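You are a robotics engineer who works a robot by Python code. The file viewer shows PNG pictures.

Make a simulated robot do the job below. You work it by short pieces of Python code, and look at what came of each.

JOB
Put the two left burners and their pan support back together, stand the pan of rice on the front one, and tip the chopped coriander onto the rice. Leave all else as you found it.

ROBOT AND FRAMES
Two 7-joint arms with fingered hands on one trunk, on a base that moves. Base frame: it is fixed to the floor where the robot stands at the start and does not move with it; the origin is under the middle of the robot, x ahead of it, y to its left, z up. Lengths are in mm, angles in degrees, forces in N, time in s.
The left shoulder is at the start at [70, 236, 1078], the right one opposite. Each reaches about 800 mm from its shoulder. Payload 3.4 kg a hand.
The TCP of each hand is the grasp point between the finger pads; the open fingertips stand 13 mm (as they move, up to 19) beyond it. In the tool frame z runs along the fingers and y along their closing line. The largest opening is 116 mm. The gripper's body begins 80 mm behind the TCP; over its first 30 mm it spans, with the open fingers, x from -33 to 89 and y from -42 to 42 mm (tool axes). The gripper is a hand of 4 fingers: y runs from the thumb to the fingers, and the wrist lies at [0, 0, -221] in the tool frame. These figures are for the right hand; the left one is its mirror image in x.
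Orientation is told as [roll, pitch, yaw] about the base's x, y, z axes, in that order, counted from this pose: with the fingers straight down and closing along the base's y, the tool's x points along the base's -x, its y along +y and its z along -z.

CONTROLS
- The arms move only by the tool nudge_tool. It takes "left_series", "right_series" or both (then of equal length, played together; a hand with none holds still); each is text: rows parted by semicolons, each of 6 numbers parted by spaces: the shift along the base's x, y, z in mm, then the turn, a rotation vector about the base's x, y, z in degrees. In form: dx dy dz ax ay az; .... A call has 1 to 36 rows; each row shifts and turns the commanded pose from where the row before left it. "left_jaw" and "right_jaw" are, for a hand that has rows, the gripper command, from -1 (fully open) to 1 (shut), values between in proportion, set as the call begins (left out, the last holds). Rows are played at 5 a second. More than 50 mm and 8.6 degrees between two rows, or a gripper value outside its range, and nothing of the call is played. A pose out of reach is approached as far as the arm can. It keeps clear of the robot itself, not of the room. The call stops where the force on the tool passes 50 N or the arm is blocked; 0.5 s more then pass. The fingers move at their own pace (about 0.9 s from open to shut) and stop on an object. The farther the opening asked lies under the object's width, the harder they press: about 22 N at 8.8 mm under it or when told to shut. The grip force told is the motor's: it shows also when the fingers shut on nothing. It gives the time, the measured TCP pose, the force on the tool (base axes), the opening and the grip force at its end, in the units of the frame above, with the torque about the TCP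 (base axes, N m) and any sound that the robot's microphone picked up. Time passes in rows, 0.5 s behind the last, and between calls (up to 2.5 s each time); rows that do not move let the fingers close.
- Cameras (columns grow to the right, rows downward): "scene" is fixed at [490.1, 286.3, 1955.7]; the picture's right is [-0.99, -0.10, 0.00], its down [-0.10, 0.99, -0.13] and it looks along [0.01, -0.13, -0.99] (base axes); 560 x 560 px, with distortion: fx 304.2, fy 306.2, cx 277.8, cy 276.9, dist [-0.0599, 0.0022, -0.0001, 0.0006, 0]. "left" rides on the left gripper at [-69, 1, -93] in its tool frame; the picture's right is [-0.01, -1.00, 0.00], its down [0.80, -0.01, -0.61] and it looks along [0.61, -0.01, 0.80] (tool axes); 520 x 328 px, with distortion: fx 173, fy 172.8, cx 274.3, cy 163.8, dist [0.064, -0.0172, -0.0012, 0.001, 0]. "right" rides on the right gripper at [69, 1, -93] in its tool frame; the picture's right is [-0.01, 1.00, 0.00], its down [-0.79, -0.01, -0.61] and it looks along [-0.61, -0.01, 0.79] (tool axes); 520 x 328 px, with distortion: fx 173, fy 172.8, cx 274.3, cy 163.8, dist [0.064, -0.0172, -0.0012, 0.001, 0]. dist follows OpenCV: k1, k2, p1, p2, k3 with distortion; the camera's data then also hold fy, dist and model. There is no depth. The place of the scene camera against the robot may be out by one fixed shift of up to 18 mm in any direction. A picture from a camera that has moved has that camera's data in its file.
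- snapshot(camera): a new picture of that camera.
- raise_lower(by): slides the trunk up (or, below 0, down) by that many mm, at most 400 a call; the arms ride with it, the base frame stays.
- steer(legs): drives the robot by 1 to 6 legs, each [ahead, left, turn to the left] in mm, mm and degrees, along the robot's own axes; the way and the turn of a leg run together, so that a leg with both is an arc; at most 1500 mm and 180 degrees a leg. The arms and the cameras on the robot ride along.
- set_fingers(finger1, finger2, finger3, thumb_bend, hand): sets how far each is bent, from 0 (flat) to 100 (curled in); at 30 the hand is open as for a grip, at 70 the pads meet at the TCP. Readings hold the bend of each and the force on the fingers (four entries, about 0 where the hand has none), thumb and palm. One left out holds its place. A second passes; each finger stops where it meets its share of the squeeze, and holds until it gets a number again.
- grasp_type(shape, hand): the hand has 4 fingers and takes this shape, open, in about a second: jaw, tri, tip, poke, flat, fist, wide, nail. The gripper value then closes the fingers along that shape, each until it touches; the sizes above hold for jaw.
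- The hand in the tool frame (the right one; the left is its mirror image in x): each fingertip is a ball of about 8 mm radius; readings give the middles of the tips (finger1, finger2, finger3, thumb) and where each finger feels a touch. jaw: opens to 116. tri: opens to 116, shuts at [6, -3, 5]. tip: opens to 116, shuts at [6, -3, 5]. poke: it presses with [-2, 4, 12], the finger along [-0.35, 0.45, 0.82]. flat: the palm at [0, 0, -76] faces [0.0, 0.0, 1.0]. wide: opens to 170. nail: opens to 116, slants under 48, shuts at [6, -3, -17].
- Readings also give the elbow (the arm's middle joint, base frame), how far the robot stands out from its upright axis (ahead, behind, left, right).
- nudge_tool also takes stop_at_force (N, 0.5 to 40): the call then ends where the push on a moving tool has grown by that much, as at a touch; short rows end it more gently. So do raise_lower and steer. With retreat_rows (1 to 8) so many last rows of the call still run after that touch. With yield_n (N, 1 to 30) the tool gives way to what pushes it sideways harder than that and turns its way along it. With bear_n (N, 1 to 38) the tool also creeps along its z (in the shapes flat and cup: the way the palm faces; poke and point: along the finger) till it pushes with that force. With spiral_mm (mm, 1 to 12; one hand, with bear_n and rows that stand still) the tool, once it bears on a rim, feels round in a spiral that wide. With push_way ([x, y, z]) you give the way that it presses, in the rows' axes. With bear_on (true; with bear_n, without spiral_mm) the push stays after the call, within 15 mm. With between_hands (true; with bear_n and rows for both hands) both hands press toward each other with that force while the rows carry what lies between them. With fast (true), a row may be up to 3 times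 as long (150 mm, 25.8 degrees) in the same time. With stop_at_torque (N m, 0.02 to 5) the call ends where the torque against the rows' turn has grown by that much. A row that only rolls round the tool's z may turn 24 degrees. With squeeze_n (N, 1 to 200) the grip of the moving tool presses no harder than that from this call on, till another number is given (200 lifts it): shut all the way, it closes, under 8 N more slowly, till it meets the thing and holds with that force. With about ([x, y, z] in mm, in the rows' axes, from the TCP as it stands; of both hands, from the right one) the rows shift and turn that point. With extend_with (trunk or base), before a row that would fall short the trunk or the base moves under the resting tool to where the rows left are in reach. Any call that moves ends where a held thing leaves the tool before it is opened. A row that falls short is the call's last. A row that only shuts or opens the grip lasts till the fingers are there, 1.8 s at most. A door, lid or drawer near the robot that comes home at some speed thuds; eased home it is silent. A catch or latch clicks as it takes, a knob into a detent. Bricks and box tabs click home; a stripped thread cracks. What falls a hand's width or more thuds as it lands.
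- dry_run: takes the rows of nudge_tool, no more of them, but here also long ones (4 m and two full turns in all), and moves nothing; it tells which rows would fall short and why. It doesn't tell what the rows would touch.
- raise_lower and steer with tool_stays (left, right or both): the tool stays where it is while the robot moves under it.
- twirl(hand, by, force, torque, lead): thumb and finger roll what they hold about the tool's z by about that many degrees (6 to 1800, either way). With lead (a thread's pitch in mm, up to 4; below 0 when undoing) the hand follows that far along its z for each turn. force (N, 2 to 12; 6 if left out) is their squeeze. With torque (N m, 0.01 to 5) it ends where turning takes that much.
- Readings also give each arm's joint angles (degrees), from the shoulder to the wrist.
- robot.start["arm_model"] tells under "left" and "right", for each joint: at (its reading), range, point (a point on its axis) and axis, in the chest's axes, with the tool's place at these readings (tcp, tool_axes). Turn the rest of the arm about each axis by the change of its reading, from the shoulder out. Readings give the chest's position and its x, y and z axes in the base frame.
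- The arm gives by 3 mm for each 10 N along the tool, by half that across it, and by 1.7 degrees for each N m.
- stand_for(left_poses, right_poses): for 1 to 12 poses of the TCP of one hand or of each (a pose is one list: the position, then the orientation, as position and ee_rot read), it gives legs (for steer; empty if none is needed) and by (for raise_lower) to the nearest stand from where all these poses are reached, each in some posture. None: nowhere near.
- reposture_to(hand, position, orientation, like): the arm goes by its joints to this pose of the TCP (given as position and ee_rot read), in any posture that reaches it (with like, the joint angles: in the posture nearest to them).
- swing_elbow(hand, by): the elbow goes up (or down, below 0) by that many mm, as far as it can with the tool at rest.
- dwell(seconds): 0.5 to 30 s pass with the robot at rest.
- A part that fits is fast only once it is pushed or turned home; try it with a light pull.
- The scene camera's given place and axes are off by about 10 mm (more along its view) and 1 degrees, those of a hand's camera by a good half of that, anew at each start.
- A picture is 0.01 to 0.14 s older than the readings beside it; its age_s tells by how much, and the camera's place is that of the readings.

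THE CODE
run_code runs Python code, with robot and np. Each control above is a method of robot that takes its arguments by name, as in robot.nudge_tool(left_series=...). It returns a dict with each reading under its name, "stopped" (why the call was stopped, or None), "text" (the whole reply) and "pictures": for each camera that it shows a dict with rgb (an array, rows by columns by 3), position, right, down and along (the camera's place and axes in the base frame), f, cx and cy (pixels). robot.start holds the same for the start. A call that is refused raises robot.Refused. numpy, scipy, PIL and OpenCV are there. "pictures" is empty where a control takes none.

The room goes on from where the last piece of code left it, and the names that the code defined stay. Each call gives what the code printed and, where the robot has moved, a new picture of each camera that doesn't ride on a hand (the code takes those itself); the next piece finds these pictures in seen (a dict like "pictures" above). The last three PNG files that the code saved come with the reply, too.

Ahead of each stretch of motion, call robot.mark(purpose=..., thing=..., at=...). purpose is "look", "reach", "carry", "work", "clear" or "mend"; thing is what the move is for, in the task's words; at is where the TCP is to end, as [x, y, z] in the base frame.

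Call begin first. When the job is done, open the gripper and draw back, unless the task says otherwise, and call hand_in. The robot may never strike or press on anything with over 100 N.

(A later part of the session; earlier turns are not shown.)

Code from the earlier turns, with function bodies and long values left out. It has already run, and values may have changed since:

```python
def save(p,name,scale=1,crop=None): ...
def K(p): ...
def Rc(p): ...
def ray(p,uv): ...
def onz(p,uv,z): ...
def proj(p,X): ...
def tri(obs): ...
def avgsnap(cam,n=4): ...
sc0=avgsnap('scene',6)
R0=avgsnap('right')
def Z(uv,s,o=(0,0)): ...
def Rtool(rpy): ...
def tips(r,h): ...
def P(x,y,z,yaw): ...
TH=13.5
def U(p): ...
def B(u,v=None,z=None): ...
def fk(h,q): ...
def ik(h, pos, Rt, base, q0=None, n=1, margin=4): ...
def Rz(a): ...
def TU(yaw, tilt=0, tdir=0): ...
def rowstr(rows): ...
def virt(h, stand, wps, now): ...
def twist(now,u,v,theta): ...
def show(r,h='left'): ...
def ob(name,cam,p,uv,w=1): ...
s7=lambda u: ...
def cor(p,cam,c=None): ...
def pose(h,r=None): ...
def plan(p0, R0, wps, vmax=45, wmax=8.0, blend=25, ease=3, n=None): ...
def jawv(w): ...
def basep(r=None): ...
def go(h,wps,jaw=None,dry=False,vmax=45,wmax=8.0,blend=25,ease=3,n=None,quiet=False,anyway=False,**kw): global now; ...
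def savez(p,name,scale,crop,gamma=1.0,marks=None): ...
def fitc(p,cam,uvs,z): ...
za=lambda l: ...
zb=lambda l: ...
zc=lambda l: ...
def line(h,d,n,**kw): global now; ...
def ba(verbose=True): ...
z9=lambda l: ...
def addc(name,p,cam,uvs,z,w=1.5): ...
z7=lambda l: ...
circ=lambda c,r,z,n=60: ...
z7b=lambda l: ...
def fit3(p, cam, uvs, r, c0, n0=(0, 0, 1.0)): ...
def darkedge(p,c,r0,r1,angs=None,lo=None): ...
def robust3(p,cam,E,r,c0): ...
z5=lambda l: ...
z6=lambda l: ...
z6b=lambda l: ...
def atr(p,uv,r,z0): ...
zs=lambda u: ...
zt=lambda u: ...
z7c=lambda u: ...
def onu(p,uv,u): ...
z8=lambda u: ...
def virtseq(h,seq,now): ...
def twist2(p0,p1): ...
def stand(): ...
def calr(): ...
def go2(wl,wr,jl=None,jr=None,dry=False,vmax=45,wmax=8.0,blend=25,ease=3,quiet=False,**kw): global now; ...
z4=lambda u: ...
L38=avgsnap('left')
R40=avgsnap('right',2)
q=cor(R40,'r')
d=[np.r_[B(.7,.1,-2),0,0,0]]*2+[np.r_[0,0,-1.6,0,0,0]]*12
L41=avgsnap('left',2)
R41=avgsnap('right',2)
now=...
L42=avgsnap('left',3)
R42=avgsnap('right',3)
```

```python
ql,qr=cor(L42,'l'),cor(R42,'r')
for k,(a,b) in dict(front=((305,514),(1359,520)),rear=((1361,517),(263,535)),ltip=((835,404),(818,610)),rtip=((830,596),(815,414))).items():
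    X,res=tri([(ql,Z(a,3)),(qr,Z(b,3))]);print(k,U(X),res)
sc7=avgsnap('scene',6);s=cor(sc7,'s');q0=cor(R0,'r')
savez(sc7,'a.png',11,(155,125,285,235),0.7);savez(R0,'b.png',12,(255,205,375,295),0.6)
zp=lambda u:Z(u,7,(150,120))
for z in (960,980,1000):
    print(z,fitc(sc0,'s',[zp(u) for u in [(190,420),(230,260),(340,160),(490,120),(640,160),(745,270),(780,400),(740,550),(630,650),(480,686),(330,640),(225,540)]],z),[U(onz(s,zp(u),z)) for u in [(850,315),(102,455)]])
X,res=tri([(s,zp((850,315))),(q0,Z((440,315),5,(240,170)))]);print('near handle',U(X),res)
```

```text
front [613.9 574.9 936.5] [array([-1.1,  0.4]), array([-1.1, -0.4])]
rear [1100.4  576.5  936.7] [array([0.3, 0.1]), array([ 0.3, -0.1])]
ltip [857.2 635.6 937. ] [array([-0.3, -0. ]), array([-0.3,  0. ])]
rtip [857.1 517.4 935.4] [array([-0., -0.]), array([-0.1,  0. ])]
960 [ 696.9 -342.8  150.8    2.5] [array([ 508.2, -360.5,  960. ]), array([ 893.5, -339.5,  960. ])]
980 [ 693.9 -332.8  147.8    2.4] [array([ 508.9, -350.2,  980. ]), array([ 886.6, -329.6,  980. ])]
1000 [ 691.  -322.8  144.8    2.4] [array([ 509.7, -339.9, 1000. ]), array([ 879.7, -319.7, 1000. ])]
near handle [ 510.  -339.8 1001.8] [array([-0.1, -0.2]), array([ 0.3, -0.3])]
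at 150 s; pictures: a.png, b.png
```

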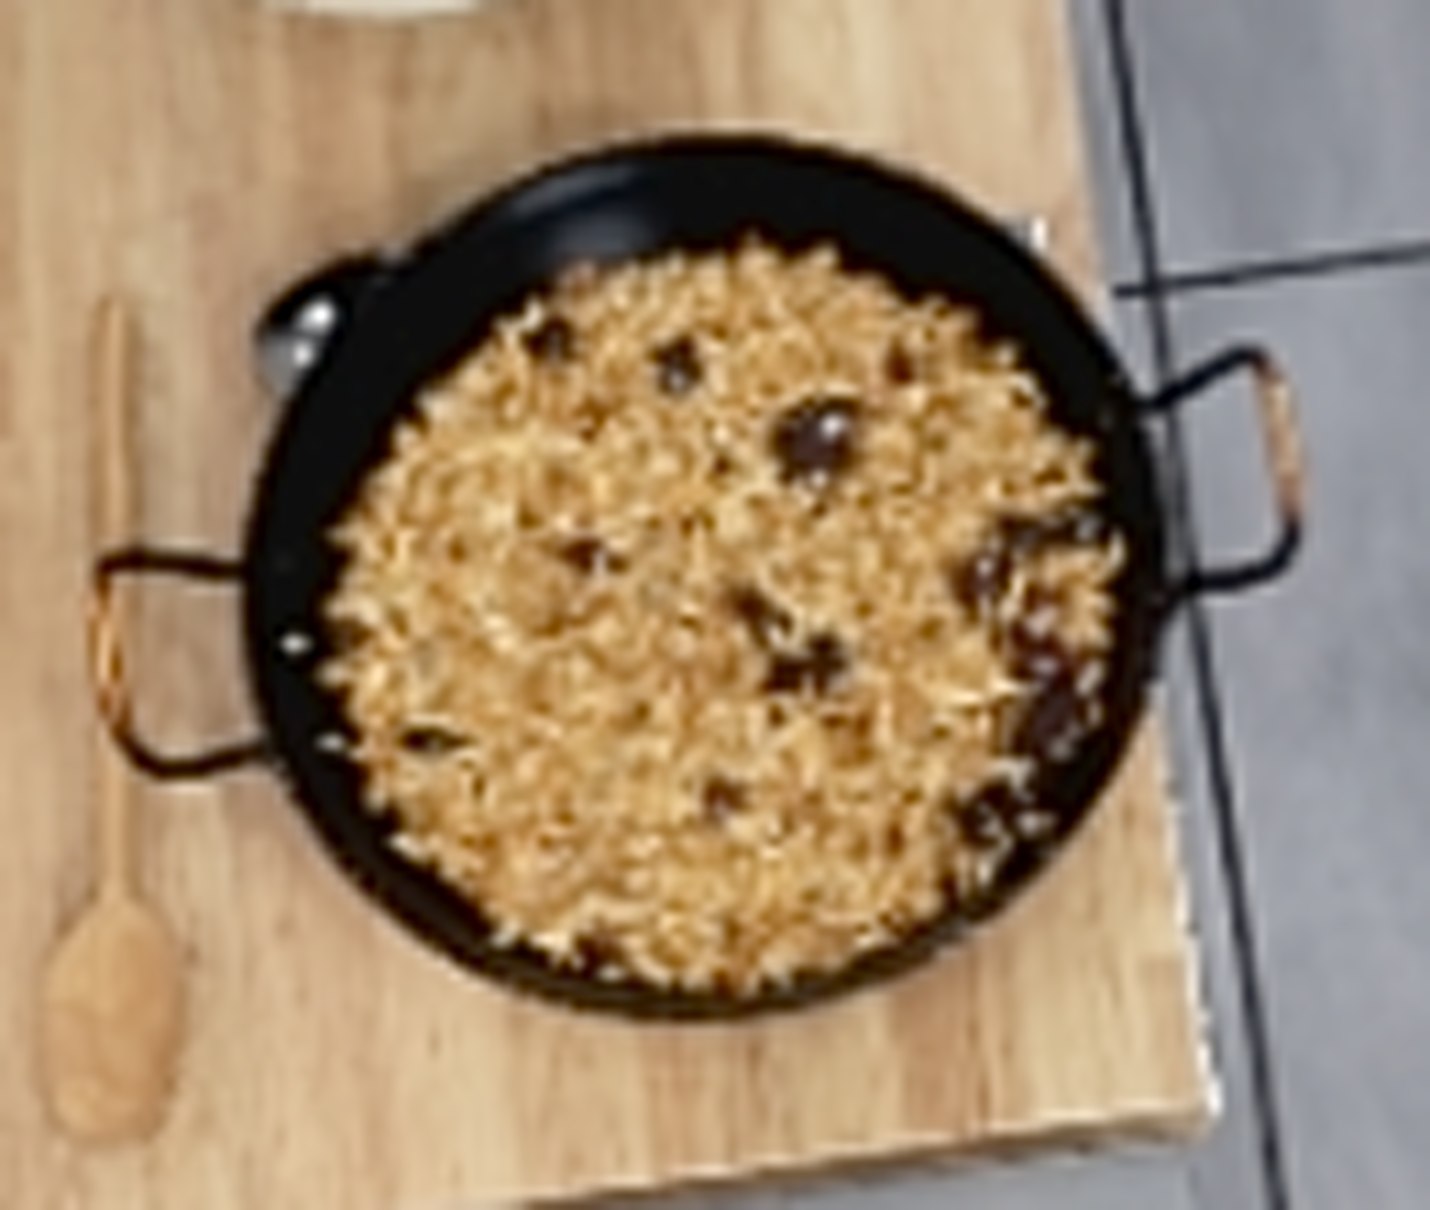

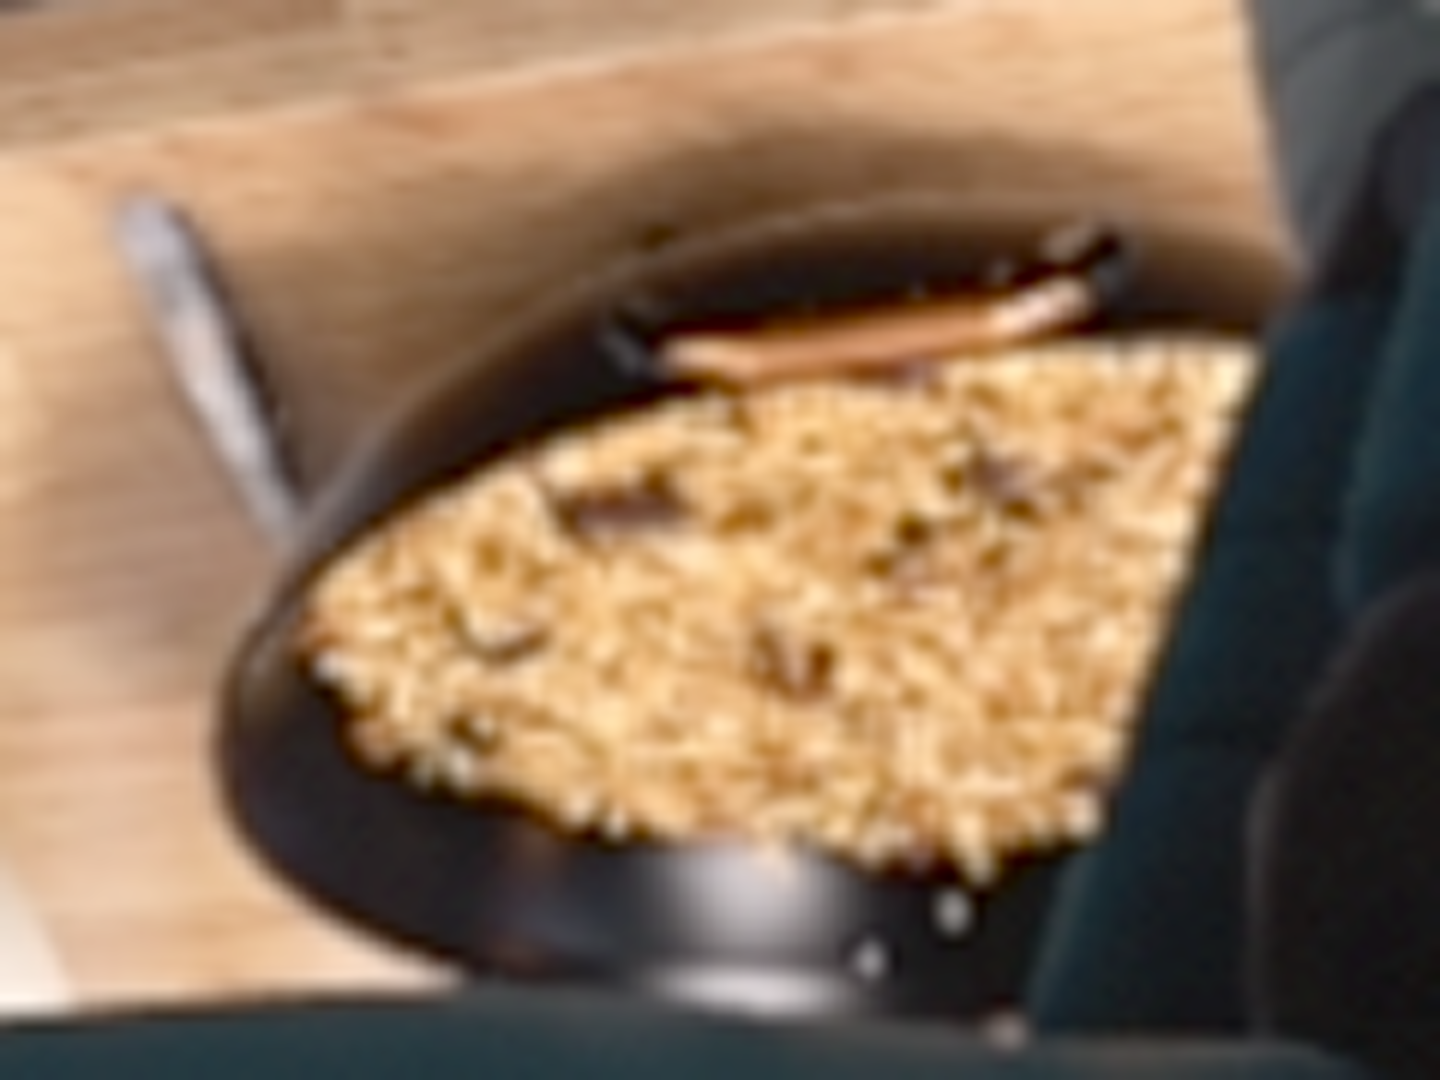

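```python
FAR=np.array([879.7,-319.7,1001.]);NEAR=np.array([510,-339.8,1001.]);RP=TU(93.1)
for th,ub,vb in [(-45,215,-215),(-40,215,-225)]:
    S1=(ub,vb,th,0);S2=(ub,vb+905,th,0);sh=np.array([39.7,905,0])
    def sq(H): return [(S1,H+[0,0,75],RP),(S1,H+[0,0,-12],RP),(S1,H+[0,0,90],RP),(S2,H+sh+[0,0,90],RP),(S2,H+sh+[0,0,14],RP)]
    print(robot.dry_run(left_series=rowstr(virtseq('left',sq(FAR),now)),right_series=rowstr(virtseq('right',sq(NEAR),now)))['text'].split('fingertips')[0])
    bp=(*B(ub,vb,0)[:2],th+TH,1238)
    print(ik('left',B(FAR+[40,0,14]),RP,bp,now['left_joint angles']),ik('right',B(NEAR+[0,0,90]),RP,bp,now['right_joint angles']))
# finger joints in the tool frame, from the closed-hand picture
def intool(p,cam,uv,x,pos,R):
    q=cor(p,cam);o=R.T@(q['position']-pos);d=R.T@ray(q,uv);return o+d*(x-o[0])/d[0]
pos=B(837.6,987.2,946.6);R=Rtool([0.4,-0.3,103.5])
for k,u in dict(tip=(850,365),dip=(905,407),pip=(1055,480),base=(1125,760),in1=(872,420),in2=(905,445),in3=(990,515),in4=(1000,690),out1=(1120,470),out2=(1230,720)).items(): print(k,intool(L38,'l',Z(u,3),-19,pos,R))
savez(sc0,'a.png',4,(130,0,300,140),0.8)
```

```text
every row is in reach
left 
(np.float64(0.00027703796566476755), array([ 107.5,   45.2, -126.4,   54.9,  -66. ,   78.6,   51.4])) (np.float64(0.00016768250409312954), array([101.5,  -5.1, -85.4,  95.9, -78.1,  92.2,  53.6]))
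every row is in reach
left 
(np.float64(0.00011238311772185184), array([ 103.9,   36.2, -124.5,   46.8,  -63.6,   79.5,   47.8])) (np.float64(0.00019457827310416623), array([101.7,  -1.2, -85.7,  99.9, -77.6,  91.8,  58.6]))
tip [-19.   -5.7   4.9]
dip [-19.  -15.2 -13.7]
pip [-19.  -34.8 -36.7]
base [-19.  -26.1 -77.9]
in1 [-19.   -8.7 -18.5]
in2 [-19.  -13.5 -26.8]
in3 [-19.  -23.  -44.9]
in4 [-19.  -17.1 -71.5]
out1 [-19.  -45.5 -34.1]
out2 [-19.  -37.3 -74.1]
at 150 s; pictures: scene, a.png
```

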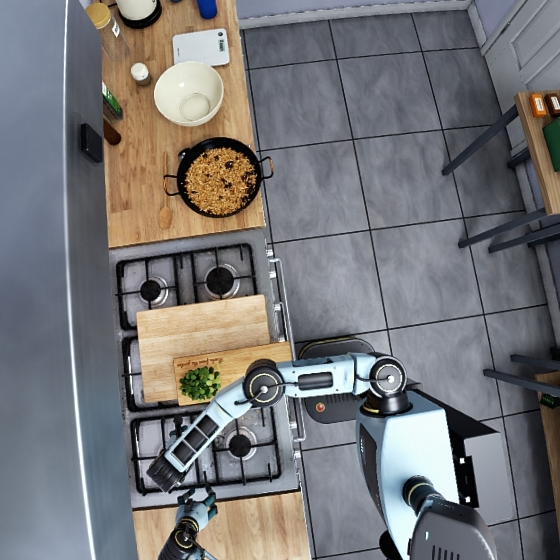

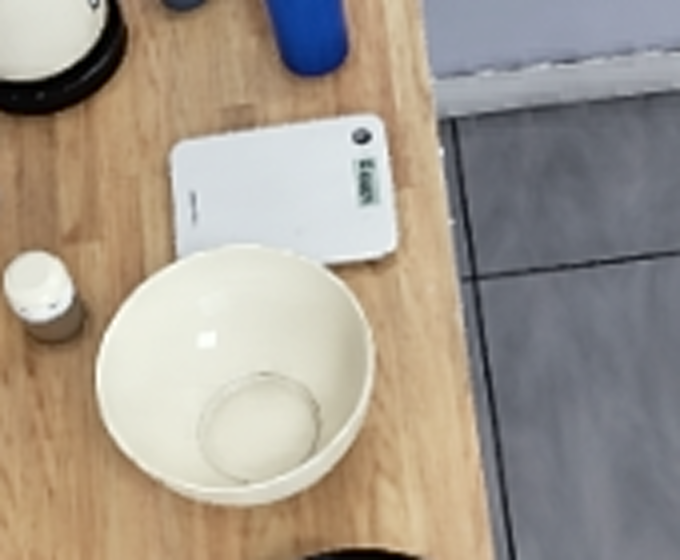

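```python
S1=(215,-215,-45);s=stand();print(s)
def rel(w,Rw,S,s):
    d=Rz(s[2]-S[2])@(np.array(w)-[S[0],S[1],0])+[s[0],s[1],0];return d,Rz(s[2]-S[2])@Rw
robot.mark(purpose='reach',thing='pan of rice',at=B(FAR-[0,0,10]).tolist())
a,Ra=rel(FAR+[0,0,68],RP,S1,s);b,Rb=rel(NEAR+[0,0,68],RP,S1,s);print(a,b)
r=go2([(a,Ra)],[(b,Rb)],jl=jawv(30),jr=jawv(30),vmax=42)
if r:
    M=(150,330,-45)
    now=robot.steer(legs=[twist2(s,M),twist2(M,S1)]);show(now,'both');print(stand())
    L43=avgsnap('left',3);R43=avgsnap('right',3);savez(L43,'a.png',3,(0,0,520,328),0.7);savez(R43,'b.png',3,(0,0,520,328),0.7)
```

```text
(np.float64(257.97381671851343), np.float64(567.3532232107991), np.float64(0.46953970430476666))
[ 798.8  967.8 1069. ] [ 553.8  690.1 1069. ]
stopped: None | t 153.7 | base [252.2 569.3] 0.6 chest z 1236.6
left U [ 797.3  968.  1069. ] rot [-0.1, 0.3, 152.2] F [-0.2 -0.3  0.5] M [-0.03, 0.01, 0.02] open 29.6 grip 0.1 ff [0.1, 0.0, 0.0, 0.0, 0.0, 0.0] q [117.1, 52.7, -122.6, 71.6, -71.5, 85.1, 61.7] elbow [ 490.7 1008.7 1308.1]
right U [ 554.9  692.6 1068.8] rot [-0.3, -0.1, 151.9] F [-0.4 -0.   0.2] M [-0.01, 0.02, -0.03] open 28.4 grip 0.0 ff [0.0, 0.0, 0.0, 0.0, 0.1, 0.0] q [99.6, -5.1, -87.4, 97.2, -80.7, 90.3, 54.6] elbow [ 591.1  387.1 1282.6]
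stopped: None | t 159.3 | base [ 208.3 -201. ] -44.6 chest z 1237.6
left U [ 880.1 -306.3 1069.4] rot [-0.1, 0.1, 107.0] F [0.3 0.1 0.1] M [-0.01, -0.02, 0.04] open 29.6 grip 0.1 ff [0.1, 0.1, 0.1, 0.0, 0.1, 0.0] q [117.0, 52.4, -122.6, 71.2, -71.4, 85.2, 61.6] elbow [ 691.1  -58.3 1307.4]
right U [ 512.3 -327.8 1067.8] rot [-0.1, -0.1, 106.8] F [-0.2 -0.5 -0.5] M [0.02, -0.04, 0.01] open 28.4 grip 0.1 ff [0.0, 0.0, 0.0, 0.1, 0.0, 0.1] q [99.5, -5.1, -87.4, 97.0, -80.6, 90.4, 54.4] elbow [ 320.6 -568.8 1282.3]
(np.float64(214.22900085982283), np.float64(-203.43159830911722), np.float64(-44.651436902966466))
at 159 s; pictures: scene, a.png, b.png
```

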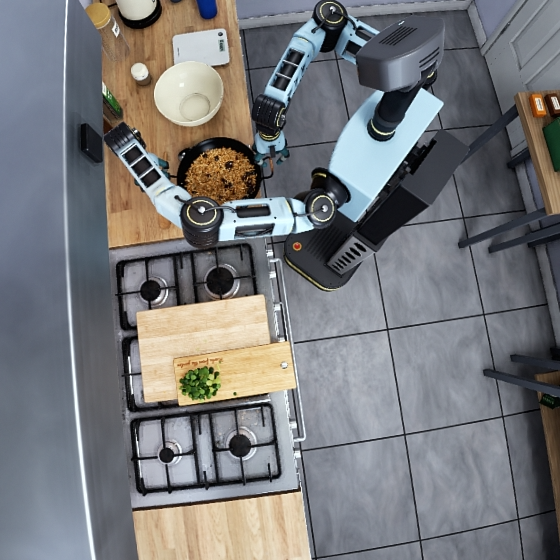

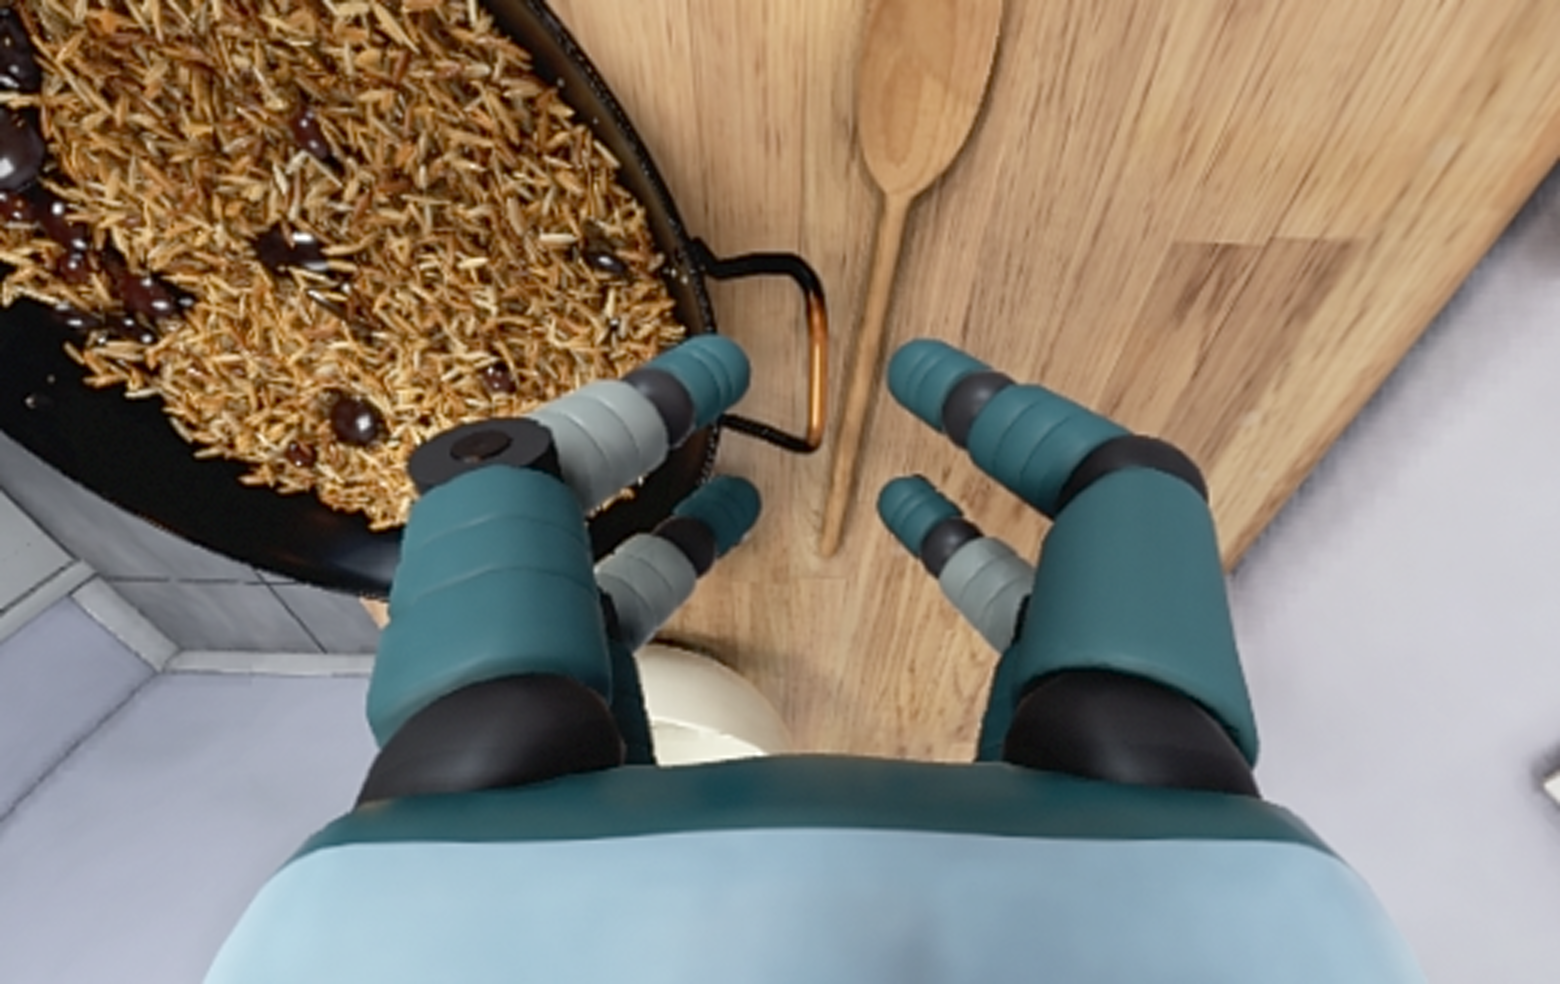

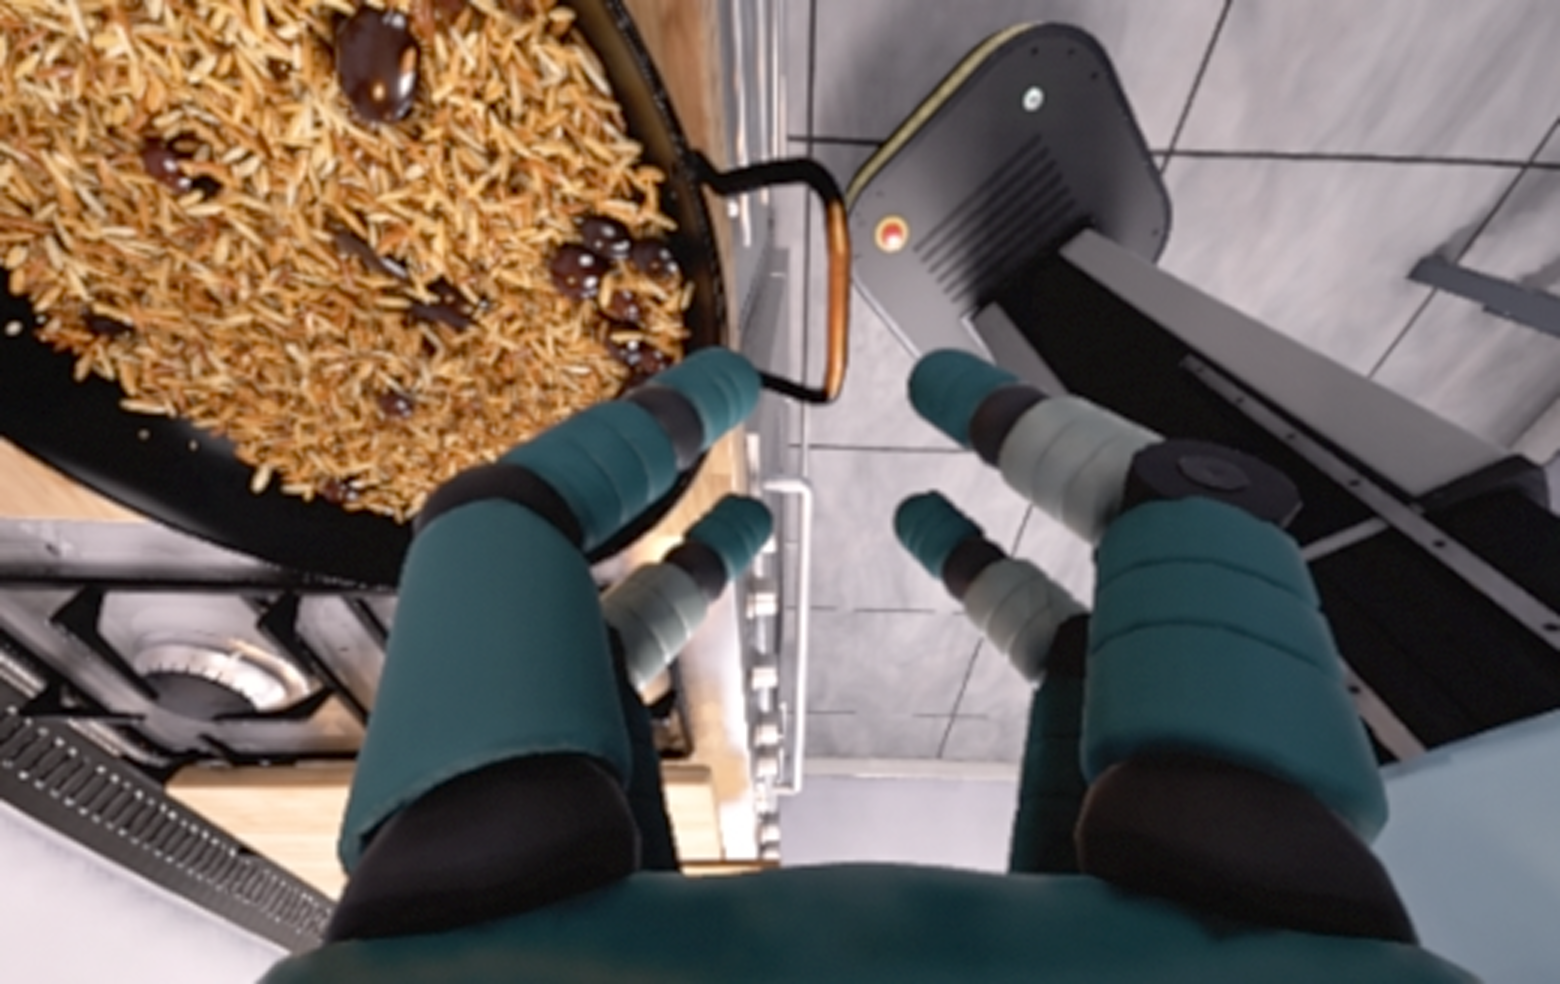

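```python
savez(L43,'a.png',14,(215,70,300,160),0.55);savez(R43,'b.png',13,(215,40,300,142),0.55)
ql,qr=cor(L43,'l'),cor(R43,'r');s=cor(sc7,'s');z11=lambda u:Z(u,11,(155,125))
for k,c,a,b in [('far copper +v',ql,(814,296),(118,728)),('far copper -v',ql,(814,446),(103,585)),('near copper -v',qr,(833,200),(1266,362)),('near copper +v',qr,(830,398),(1293,515))]:
    X,res=tri([(c,Z(a,3)),(s,z11(b))]);print(k,U(X),res)
X,res=tri([(ql,Z((355,421),3)),(qr,Z((378,62),3))]);print('sauce blob',U(X),res)
X,res=tri([(ql,Z((497,378),3)),(qr,Z((165,163),3))]);print('blob2',U(X),res)
```

```text
far copper +v [ 876.5 -293.8 1003.8] [array([-0.7,  1.5]), array([-0.1,  0.4])]
far copper -v [ 879.3 -346.  1001.8] [array([-0.6, -2.1]), array([-0.4, -0.7])]
near copper -v [ 511.9 -370.2  992.6] [array([1.4, 0.1]), array([-0.3,  0. ])]
near copper +v [ 509.8 -313.4 1003.1] [array([0.6, 0. ]), array([-0.2,  0. ])]
sauce blob [ 658.3 -389.5  940.5] [array([0.1, 0.2]), array([0.3, 0.3])]
blob2 [ 736.5 -357.6  947.3] [array([0.2, 0.3]), array([0.5, 0.4])]
at 159 s; pictures: a.png, b.png
```

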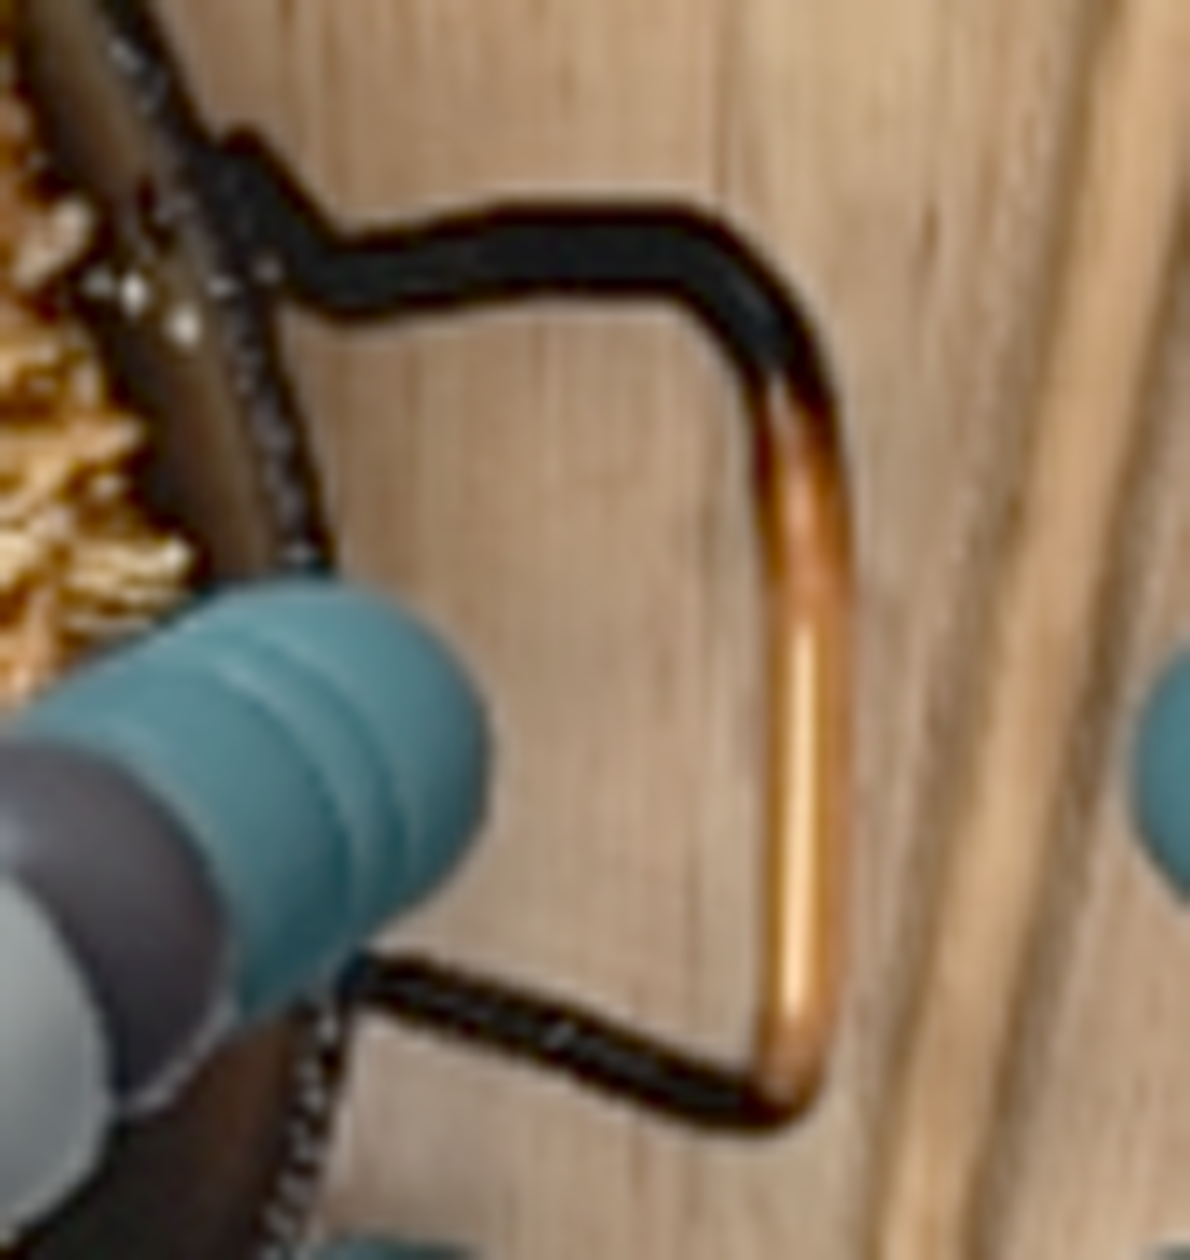

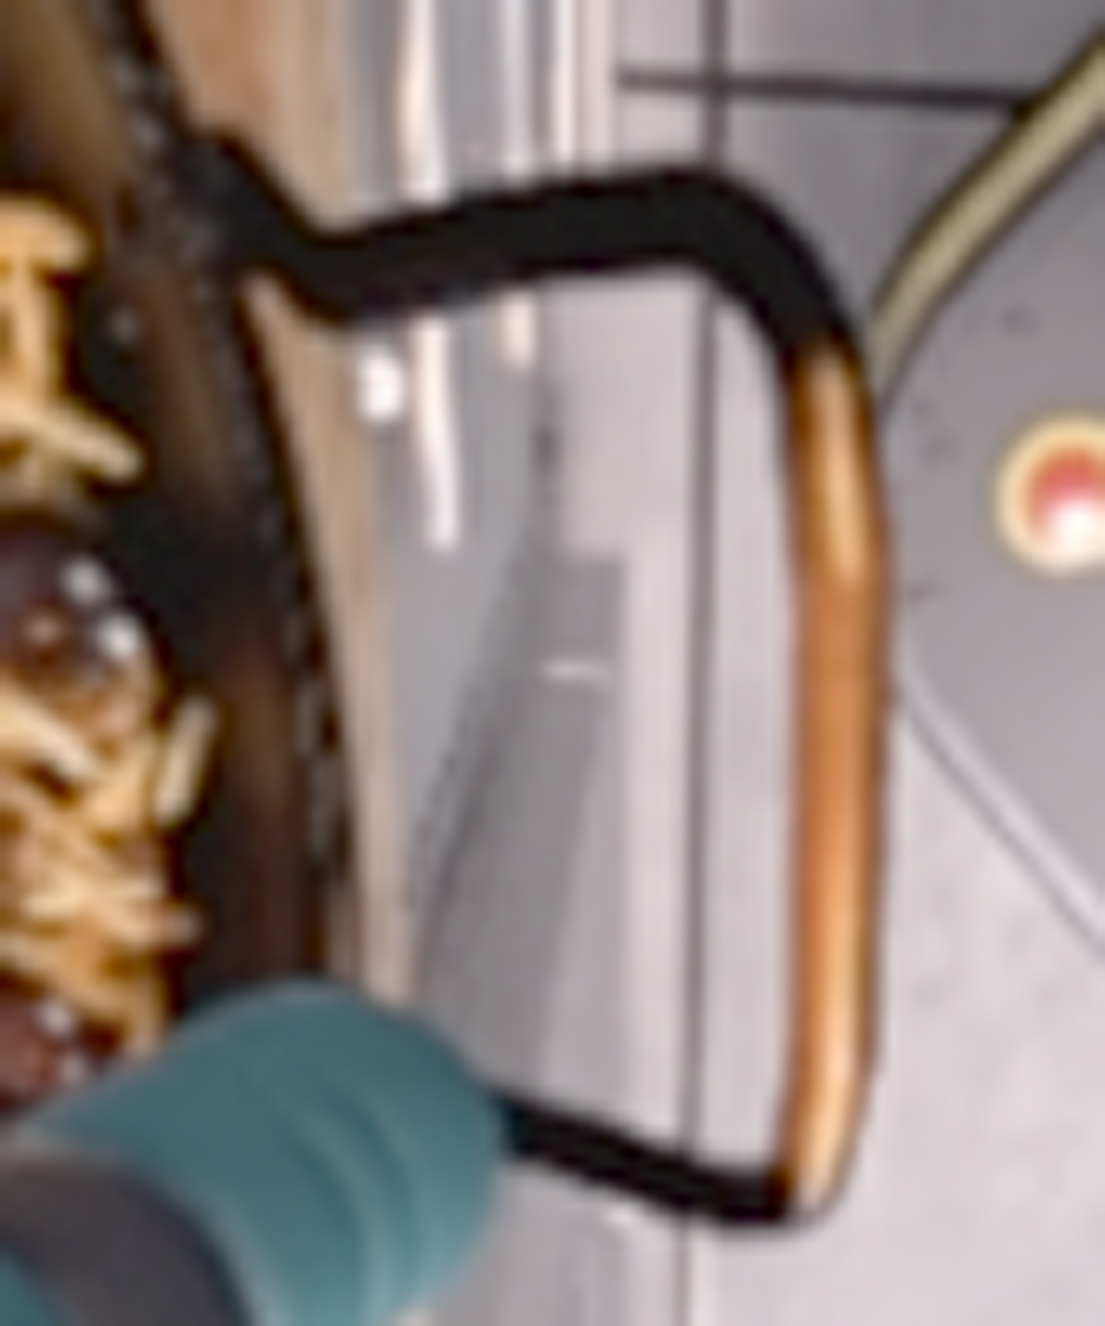

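```python
rimL=[Z(u,3) for u in [(545,0),(610,90),(660,175),(700,265),(715,320),(718,440),(710,478),(380,595),(300,585),(200,552),(100,505),(0,430)]]
rimR=[Z(u,3) for u in [(618,0),(665,90),(700,190),(722,280),(726,340),(700,465),(660,525),(600,562),(390,591),(300,580),(200,552),(100,508),(0,437)]]
for z in (965,970,975,980,985): print(z,fitc(L43,'l',rimL,z),fitc(R43,'r',rimR,z))
zl=lambda u:Z(u,14,(215,70));zr=lambda u:Z(u,13,(215,40))
for nm,a,b,z in [('base',(345,280),(365,985),978),('mid',(540,250),(550,1035),986),('corner',(690,250),(715,1100),994),('rodend',(790,390),(785,1095),1000),('rod',(810,600),(805,1000),1002)]:
    for dz in (-4,0,4):
        A_,B_=U(onz(ql,zl(a),z+dz)),U(onz(ql,zl(b),z+dz));print('far',nm,z+dz,(A_+B_)[:2]/2,round(np.linalg.norm(A_-B_),1),end=' | ')
    print()
for nm,a,b,z in [('mid',(520,235),(540,1128),986),('corner',(700,218),(725,1195),994),('rodend',(825,370),(805,1195),1000),('rod',(845,580),(830,1090),1002)]:
    for dz in (-4,0,4):
        A_,B_=U(onz(qr,zr(a),z+dz)),U(onz(qr,zr(b),z+dz));print('near',nm,z+dz,(A_+B_)[:2]/2,round(np.linalg.norm(A_-B_),1),end=' | ')
    print()
print('rod dia',np.linalg.norm(onz(ql,zl((768,700)),1002)-onz(ql,zl((855,700)),1002)))
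```

```text
965 [ 679.1 -338.4  160.9    2.4] [ 714.8 -323.6  164.4    2.7]
970 [ 683.9 -336.   156.9    2.3] [ 709.9 -325.5  160.2    2.6]
975 [ 688.8 -333.6  153.     2.3] [ 704.9 -327.4  156.1    2.6]
980 [ 693.6 -331.2  149.1    2.2] [ 700.  -329.2  151.9    2.5]
985 [ 698.4 -328.8  145.1    2.2] [ 695.  -331.1  147.8    2.4]
far base 974 [ 842.2 -325.9] 61.3 | far base 978 [ 842.9 -324.1] 60.0 | far base 982 [ 843.6 -322.4] 58.8 | 
far mid 982 [ 858.8 -322.9] 65.9 | far mid 986 [ 859.1 -321.1] 64.5 | far mid 990 [ 859.5 -319.4] 63.1 | 
far corner 990 [ 871.9 -321.9] 69.6 | far corner 994 [ 872. -320.] 68.1 | far corner 998 [ 872.  -318.2] 66.5 | 
far rodend 996 [ 878.5 -323. ] 57.8 | far rodend 1000 [ 878.5 -321.1] 56.5 | far rodend 1004 [ 878.4 -319.2] 55.1 | 
far rod 998 [ 880.2 -324.7] 33.3 | far rod 1002 [ 880.1 -322.7] 32.5 | far rod 1006 [ 880.  -320.8] 31.8 | 
near mid 982 [ 532.9 -341.2] 65.4 | near mid 986 [ 532.5 -342.4] 64.0 | near mid 990 [ 532.2 -343.6] 62.5 | 
near corner 990 [ 518.6 -341.8] 69.6 | near corner 994 [ 518.6 -343.1] 68.0 | near corner 998 [ 518.6 -344.4] 66.4 | 
near rodend 996 [ 511.1 -340. ] 59.0 | near rodend 1000 [ 511.3 -341.4] 57.6 | near rodend 1004 [ 511.5 -342.8] 56.2 | 
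near rod 998 [ 509.4 -339.2] 36.9 | near rod 1002 [ 509.6 -340.6] 36.0 | near rod 1006 [ 509.8 -342. ] 35.1 | 
rod dia 6.343340892164598
at 159 s; pictures: none, as the robot has not moved
```

```python
FAR=np.array([880.1,-321,1002.]);NEAR=np.array([509.6,-341.6,1002.]);RP=TU(93.2)
r=go2([(FAR+[0,0,22],RP)],[(NEAR+[0,0,22],RP)],jl=jawv(22),jr=jawv(22),vmax=16,ease=2)
L44=avgsnap('left',3);R44=avgsnap('right',3);savez(L44,'a.png',11,(210,75,330,190),0.55);savez(R44,'b.png',11,(215,75,335,190),0.55)
```

```text
stopped: None | t 160.8 | base [ 208.3 -201. ] -44.6 chest z 1237.1
left U [ 879.7 -319.9 1024.8] rot [0.1, 0.1, 106.6] F [ 0.3  0.3 -0.4] M [0.01, -0.02, -0.03] open 21.5 grip 0.0 ff [0.1, 0.0, 0.0, 0.0, 0.0, 0.0] q [110.9, 50.0, -122.5, 69.3, -71.6, 79.9, 61.6] elbow [ 695.1  -75.4 1290.9]
right U [ 509.2 -341.9 1024.6] rot [-0.1, -0.1, 106.8] F [-0.6 -0.5  0.2] M [0.01, -0.01, 0.0] open 22.2 grip 0.1 ff [0.0, 0.0, 0.1, 0.0, 0.0, 0.0] q [95.9, -2.6, -92.4, 99.6, -84.8, 86.2, 53.9] elbow [ 316.6 -580.9 1263.6]
at 161 s; pictures: scene, a.png, b.png
```

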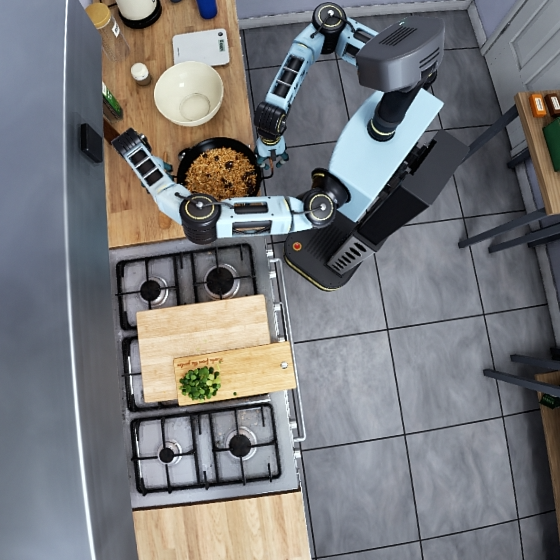

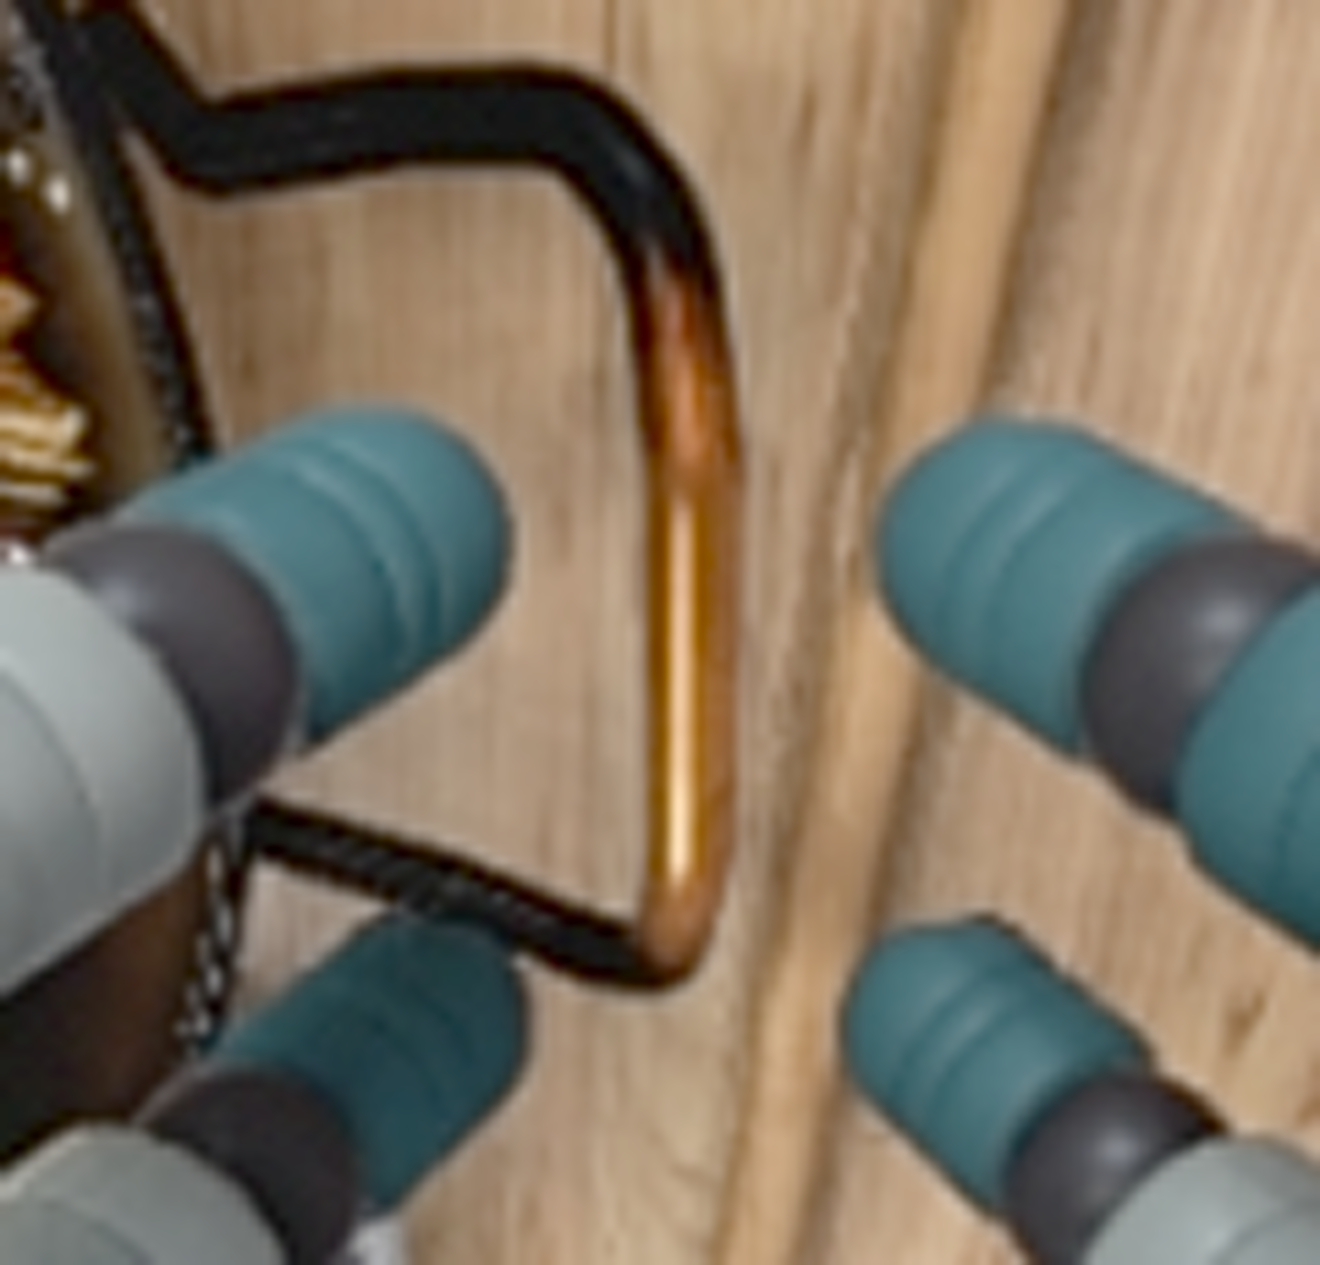

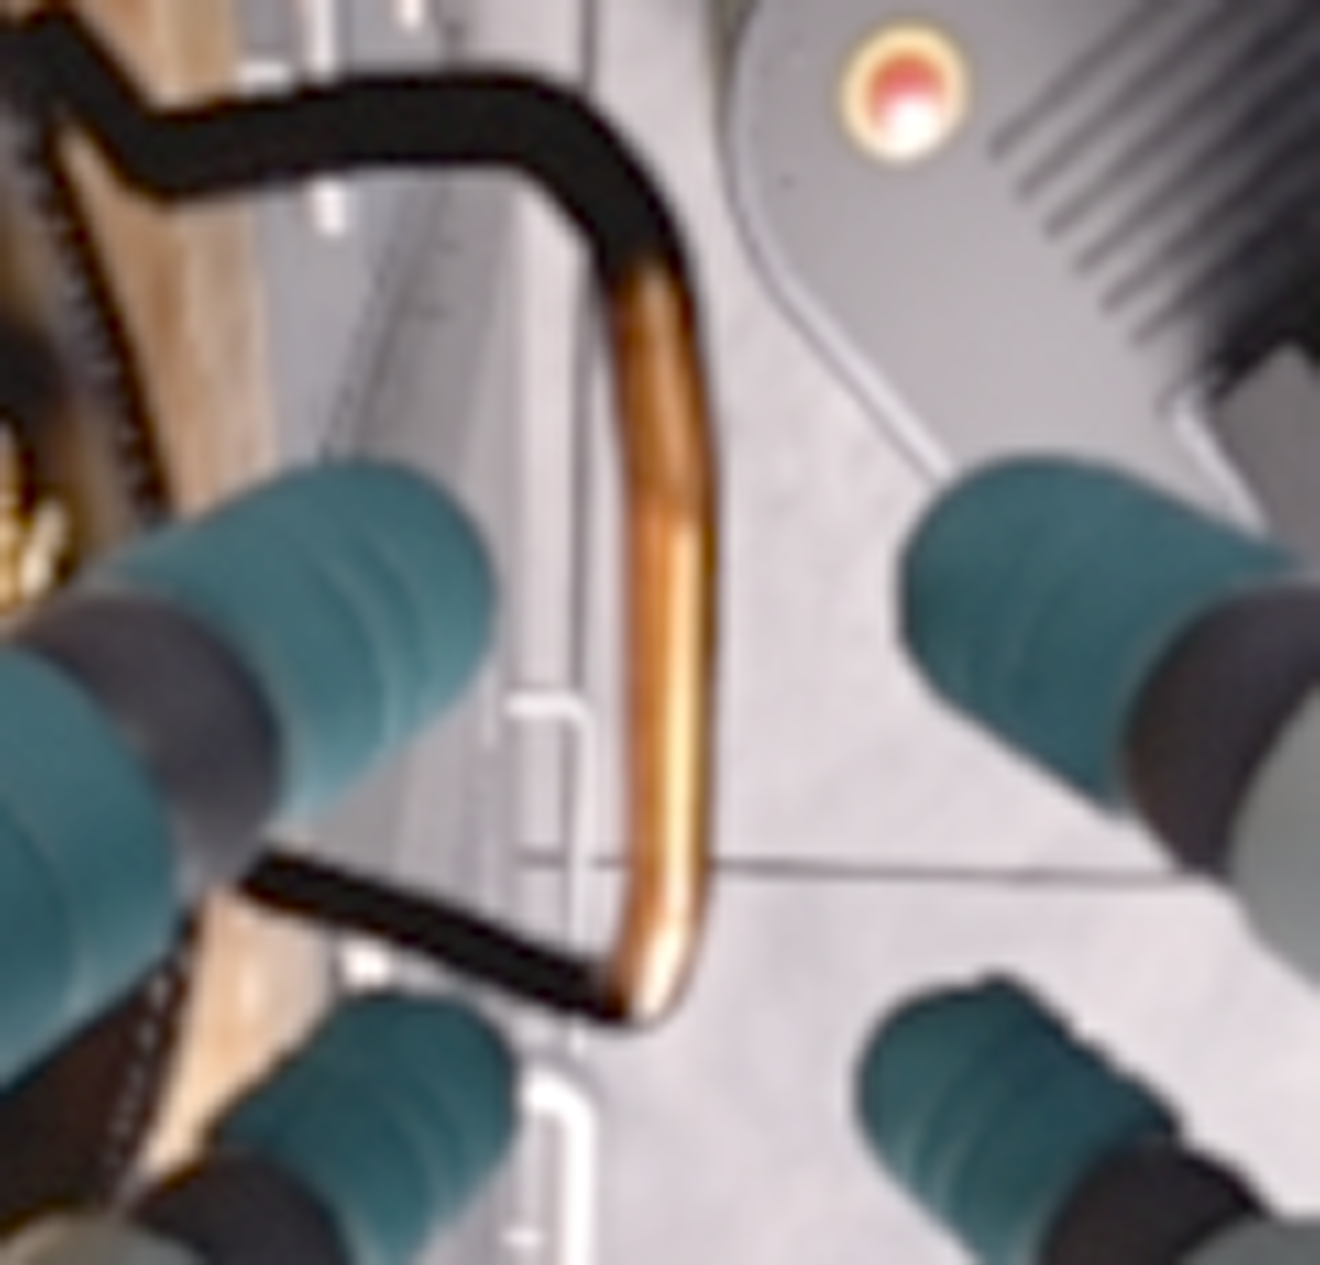

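```python
ql,qr=cor(L44,'l'),cor(R44,'r');zl=lambda u:Z(u,11,(210,75));zr=lambda u:Z(u,11,(215,75))
res={}
for h,q,zz,prs in [('left',ql,zl,[((400,115),(435,882),986),((560,115),(590,945),994)]),('right',qr,zr,[((350,130),(400,925),986),((530,120),(565,990),994)])]:
    p=pose(h)[0];o=[]
    for a,b,z in prs:
        for dz in (-3,0,3):
            A_,B_=U(onz(q,zz(a),z+dz)),U(onz(q,zz(b),z+dz));m=(A_+B_)/2-p;d=m[:2]@[-np.sin(np.radians(3.2)),np.cos(np.radians(3.2))];print(h,z+dz,'along rod',round(d,1),'width',round(np.linalg.norm(A_-B_),1))
    print('rod',U(onz(q,zz((693,650) if h=='left' else (672,700)),1002))-p)
    f=[(405,515),(430,1015)] if h=='left' else [(385,570),(415,1080)]
    print('tips',[U(onz(q,zz(u),p[2]-5))-p for u in f])
```

```text
left 983 along rod -1.2 width 65.3
left 986 along rod 0.2 width 63.9
left 989 along rod 1.6 width 62.6
left 991 along rod -0.8 width 68.5
left 994 along rod 0.7 width 67.0
left 997 along rod 2.2 width 65.4
rod [ -0.6   0.1 -22.8]
tips [array([-18.5,  17.5,  -5. ]), array([-18.3, -20.8,  -5. ])]
right 983 along rod 0.7 width 66.8
right 986 along rod -0.8 width 65.3
right 989 along rod -2.2 width 63.9
right 991 along rod 0.0 width 70.6
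right 994 along rod -1.5 width 69.0
right 997 along rod -3.1 width 67.4
rod [ -0.    0.3 -22.6]
tips [array([ 18. , -17.3,  -5. ]), array([17.1, 21.8, -5. ])]
at 161 s; pictures: none, as the robot has not moved
```

```python
dl=[np.r_[B(-.1,.05,-3),0,0,0]]*3+[np.r_[0,0,-2.7,0,0,0]]*8
dr=[np.r_[B(0.1,-.7,-3),0,0,0]]*3+[np.r_[0,0,-2.7,0,0,0]]*8
now=robot.nudge_tool(left_series=rowstr(dl),right_series=rowstr(dr),stop_at_force=4);show(now,'both')
L45=avgsnap('left',3);R45=avgsnap('right',3);savez(L45,'a.png',8,(195,70,345,215),0.55);savez(R45,'b.png',8,(200,70,350,215),0.55)
```

```text
stopped: None | t 163.5 | base [ 208.3 -201. ] -44.6 chest z 1237.1
left U [ 878.6 -319.7  992.9] rot [0.1, 0.1, 106.5] F [-0.3  0.4  0. ] M [0.05, 0.03, 0.0] open 21.9 grip 0.1 ff [0.1, 0.0, 0.1, 0.1, 0.1, 0.0] q [107.4, 50.0, -122.8, 69.5, -72.4, 76.2, 61.9] elbow [ 696.8  -79.  1280.6]
right U [ 509.5 -344.4  994.7] rot [-0.1, 0.0, 106.8] F [ 0.2  0.5 -0.6] M [-0.0, -0.01, -0.01] open 22.2 grip 0.0 ff [0.1, 0.0, 0.0, 0.0, 0.0, 0.0] q [93.4, -2.5, -95.9, 99.4, -87.9, 83.3, 53.7] elbow [ 315.5 -577.9 1252.8]
at 164 s; pictures: scene, a.png, b.png
```

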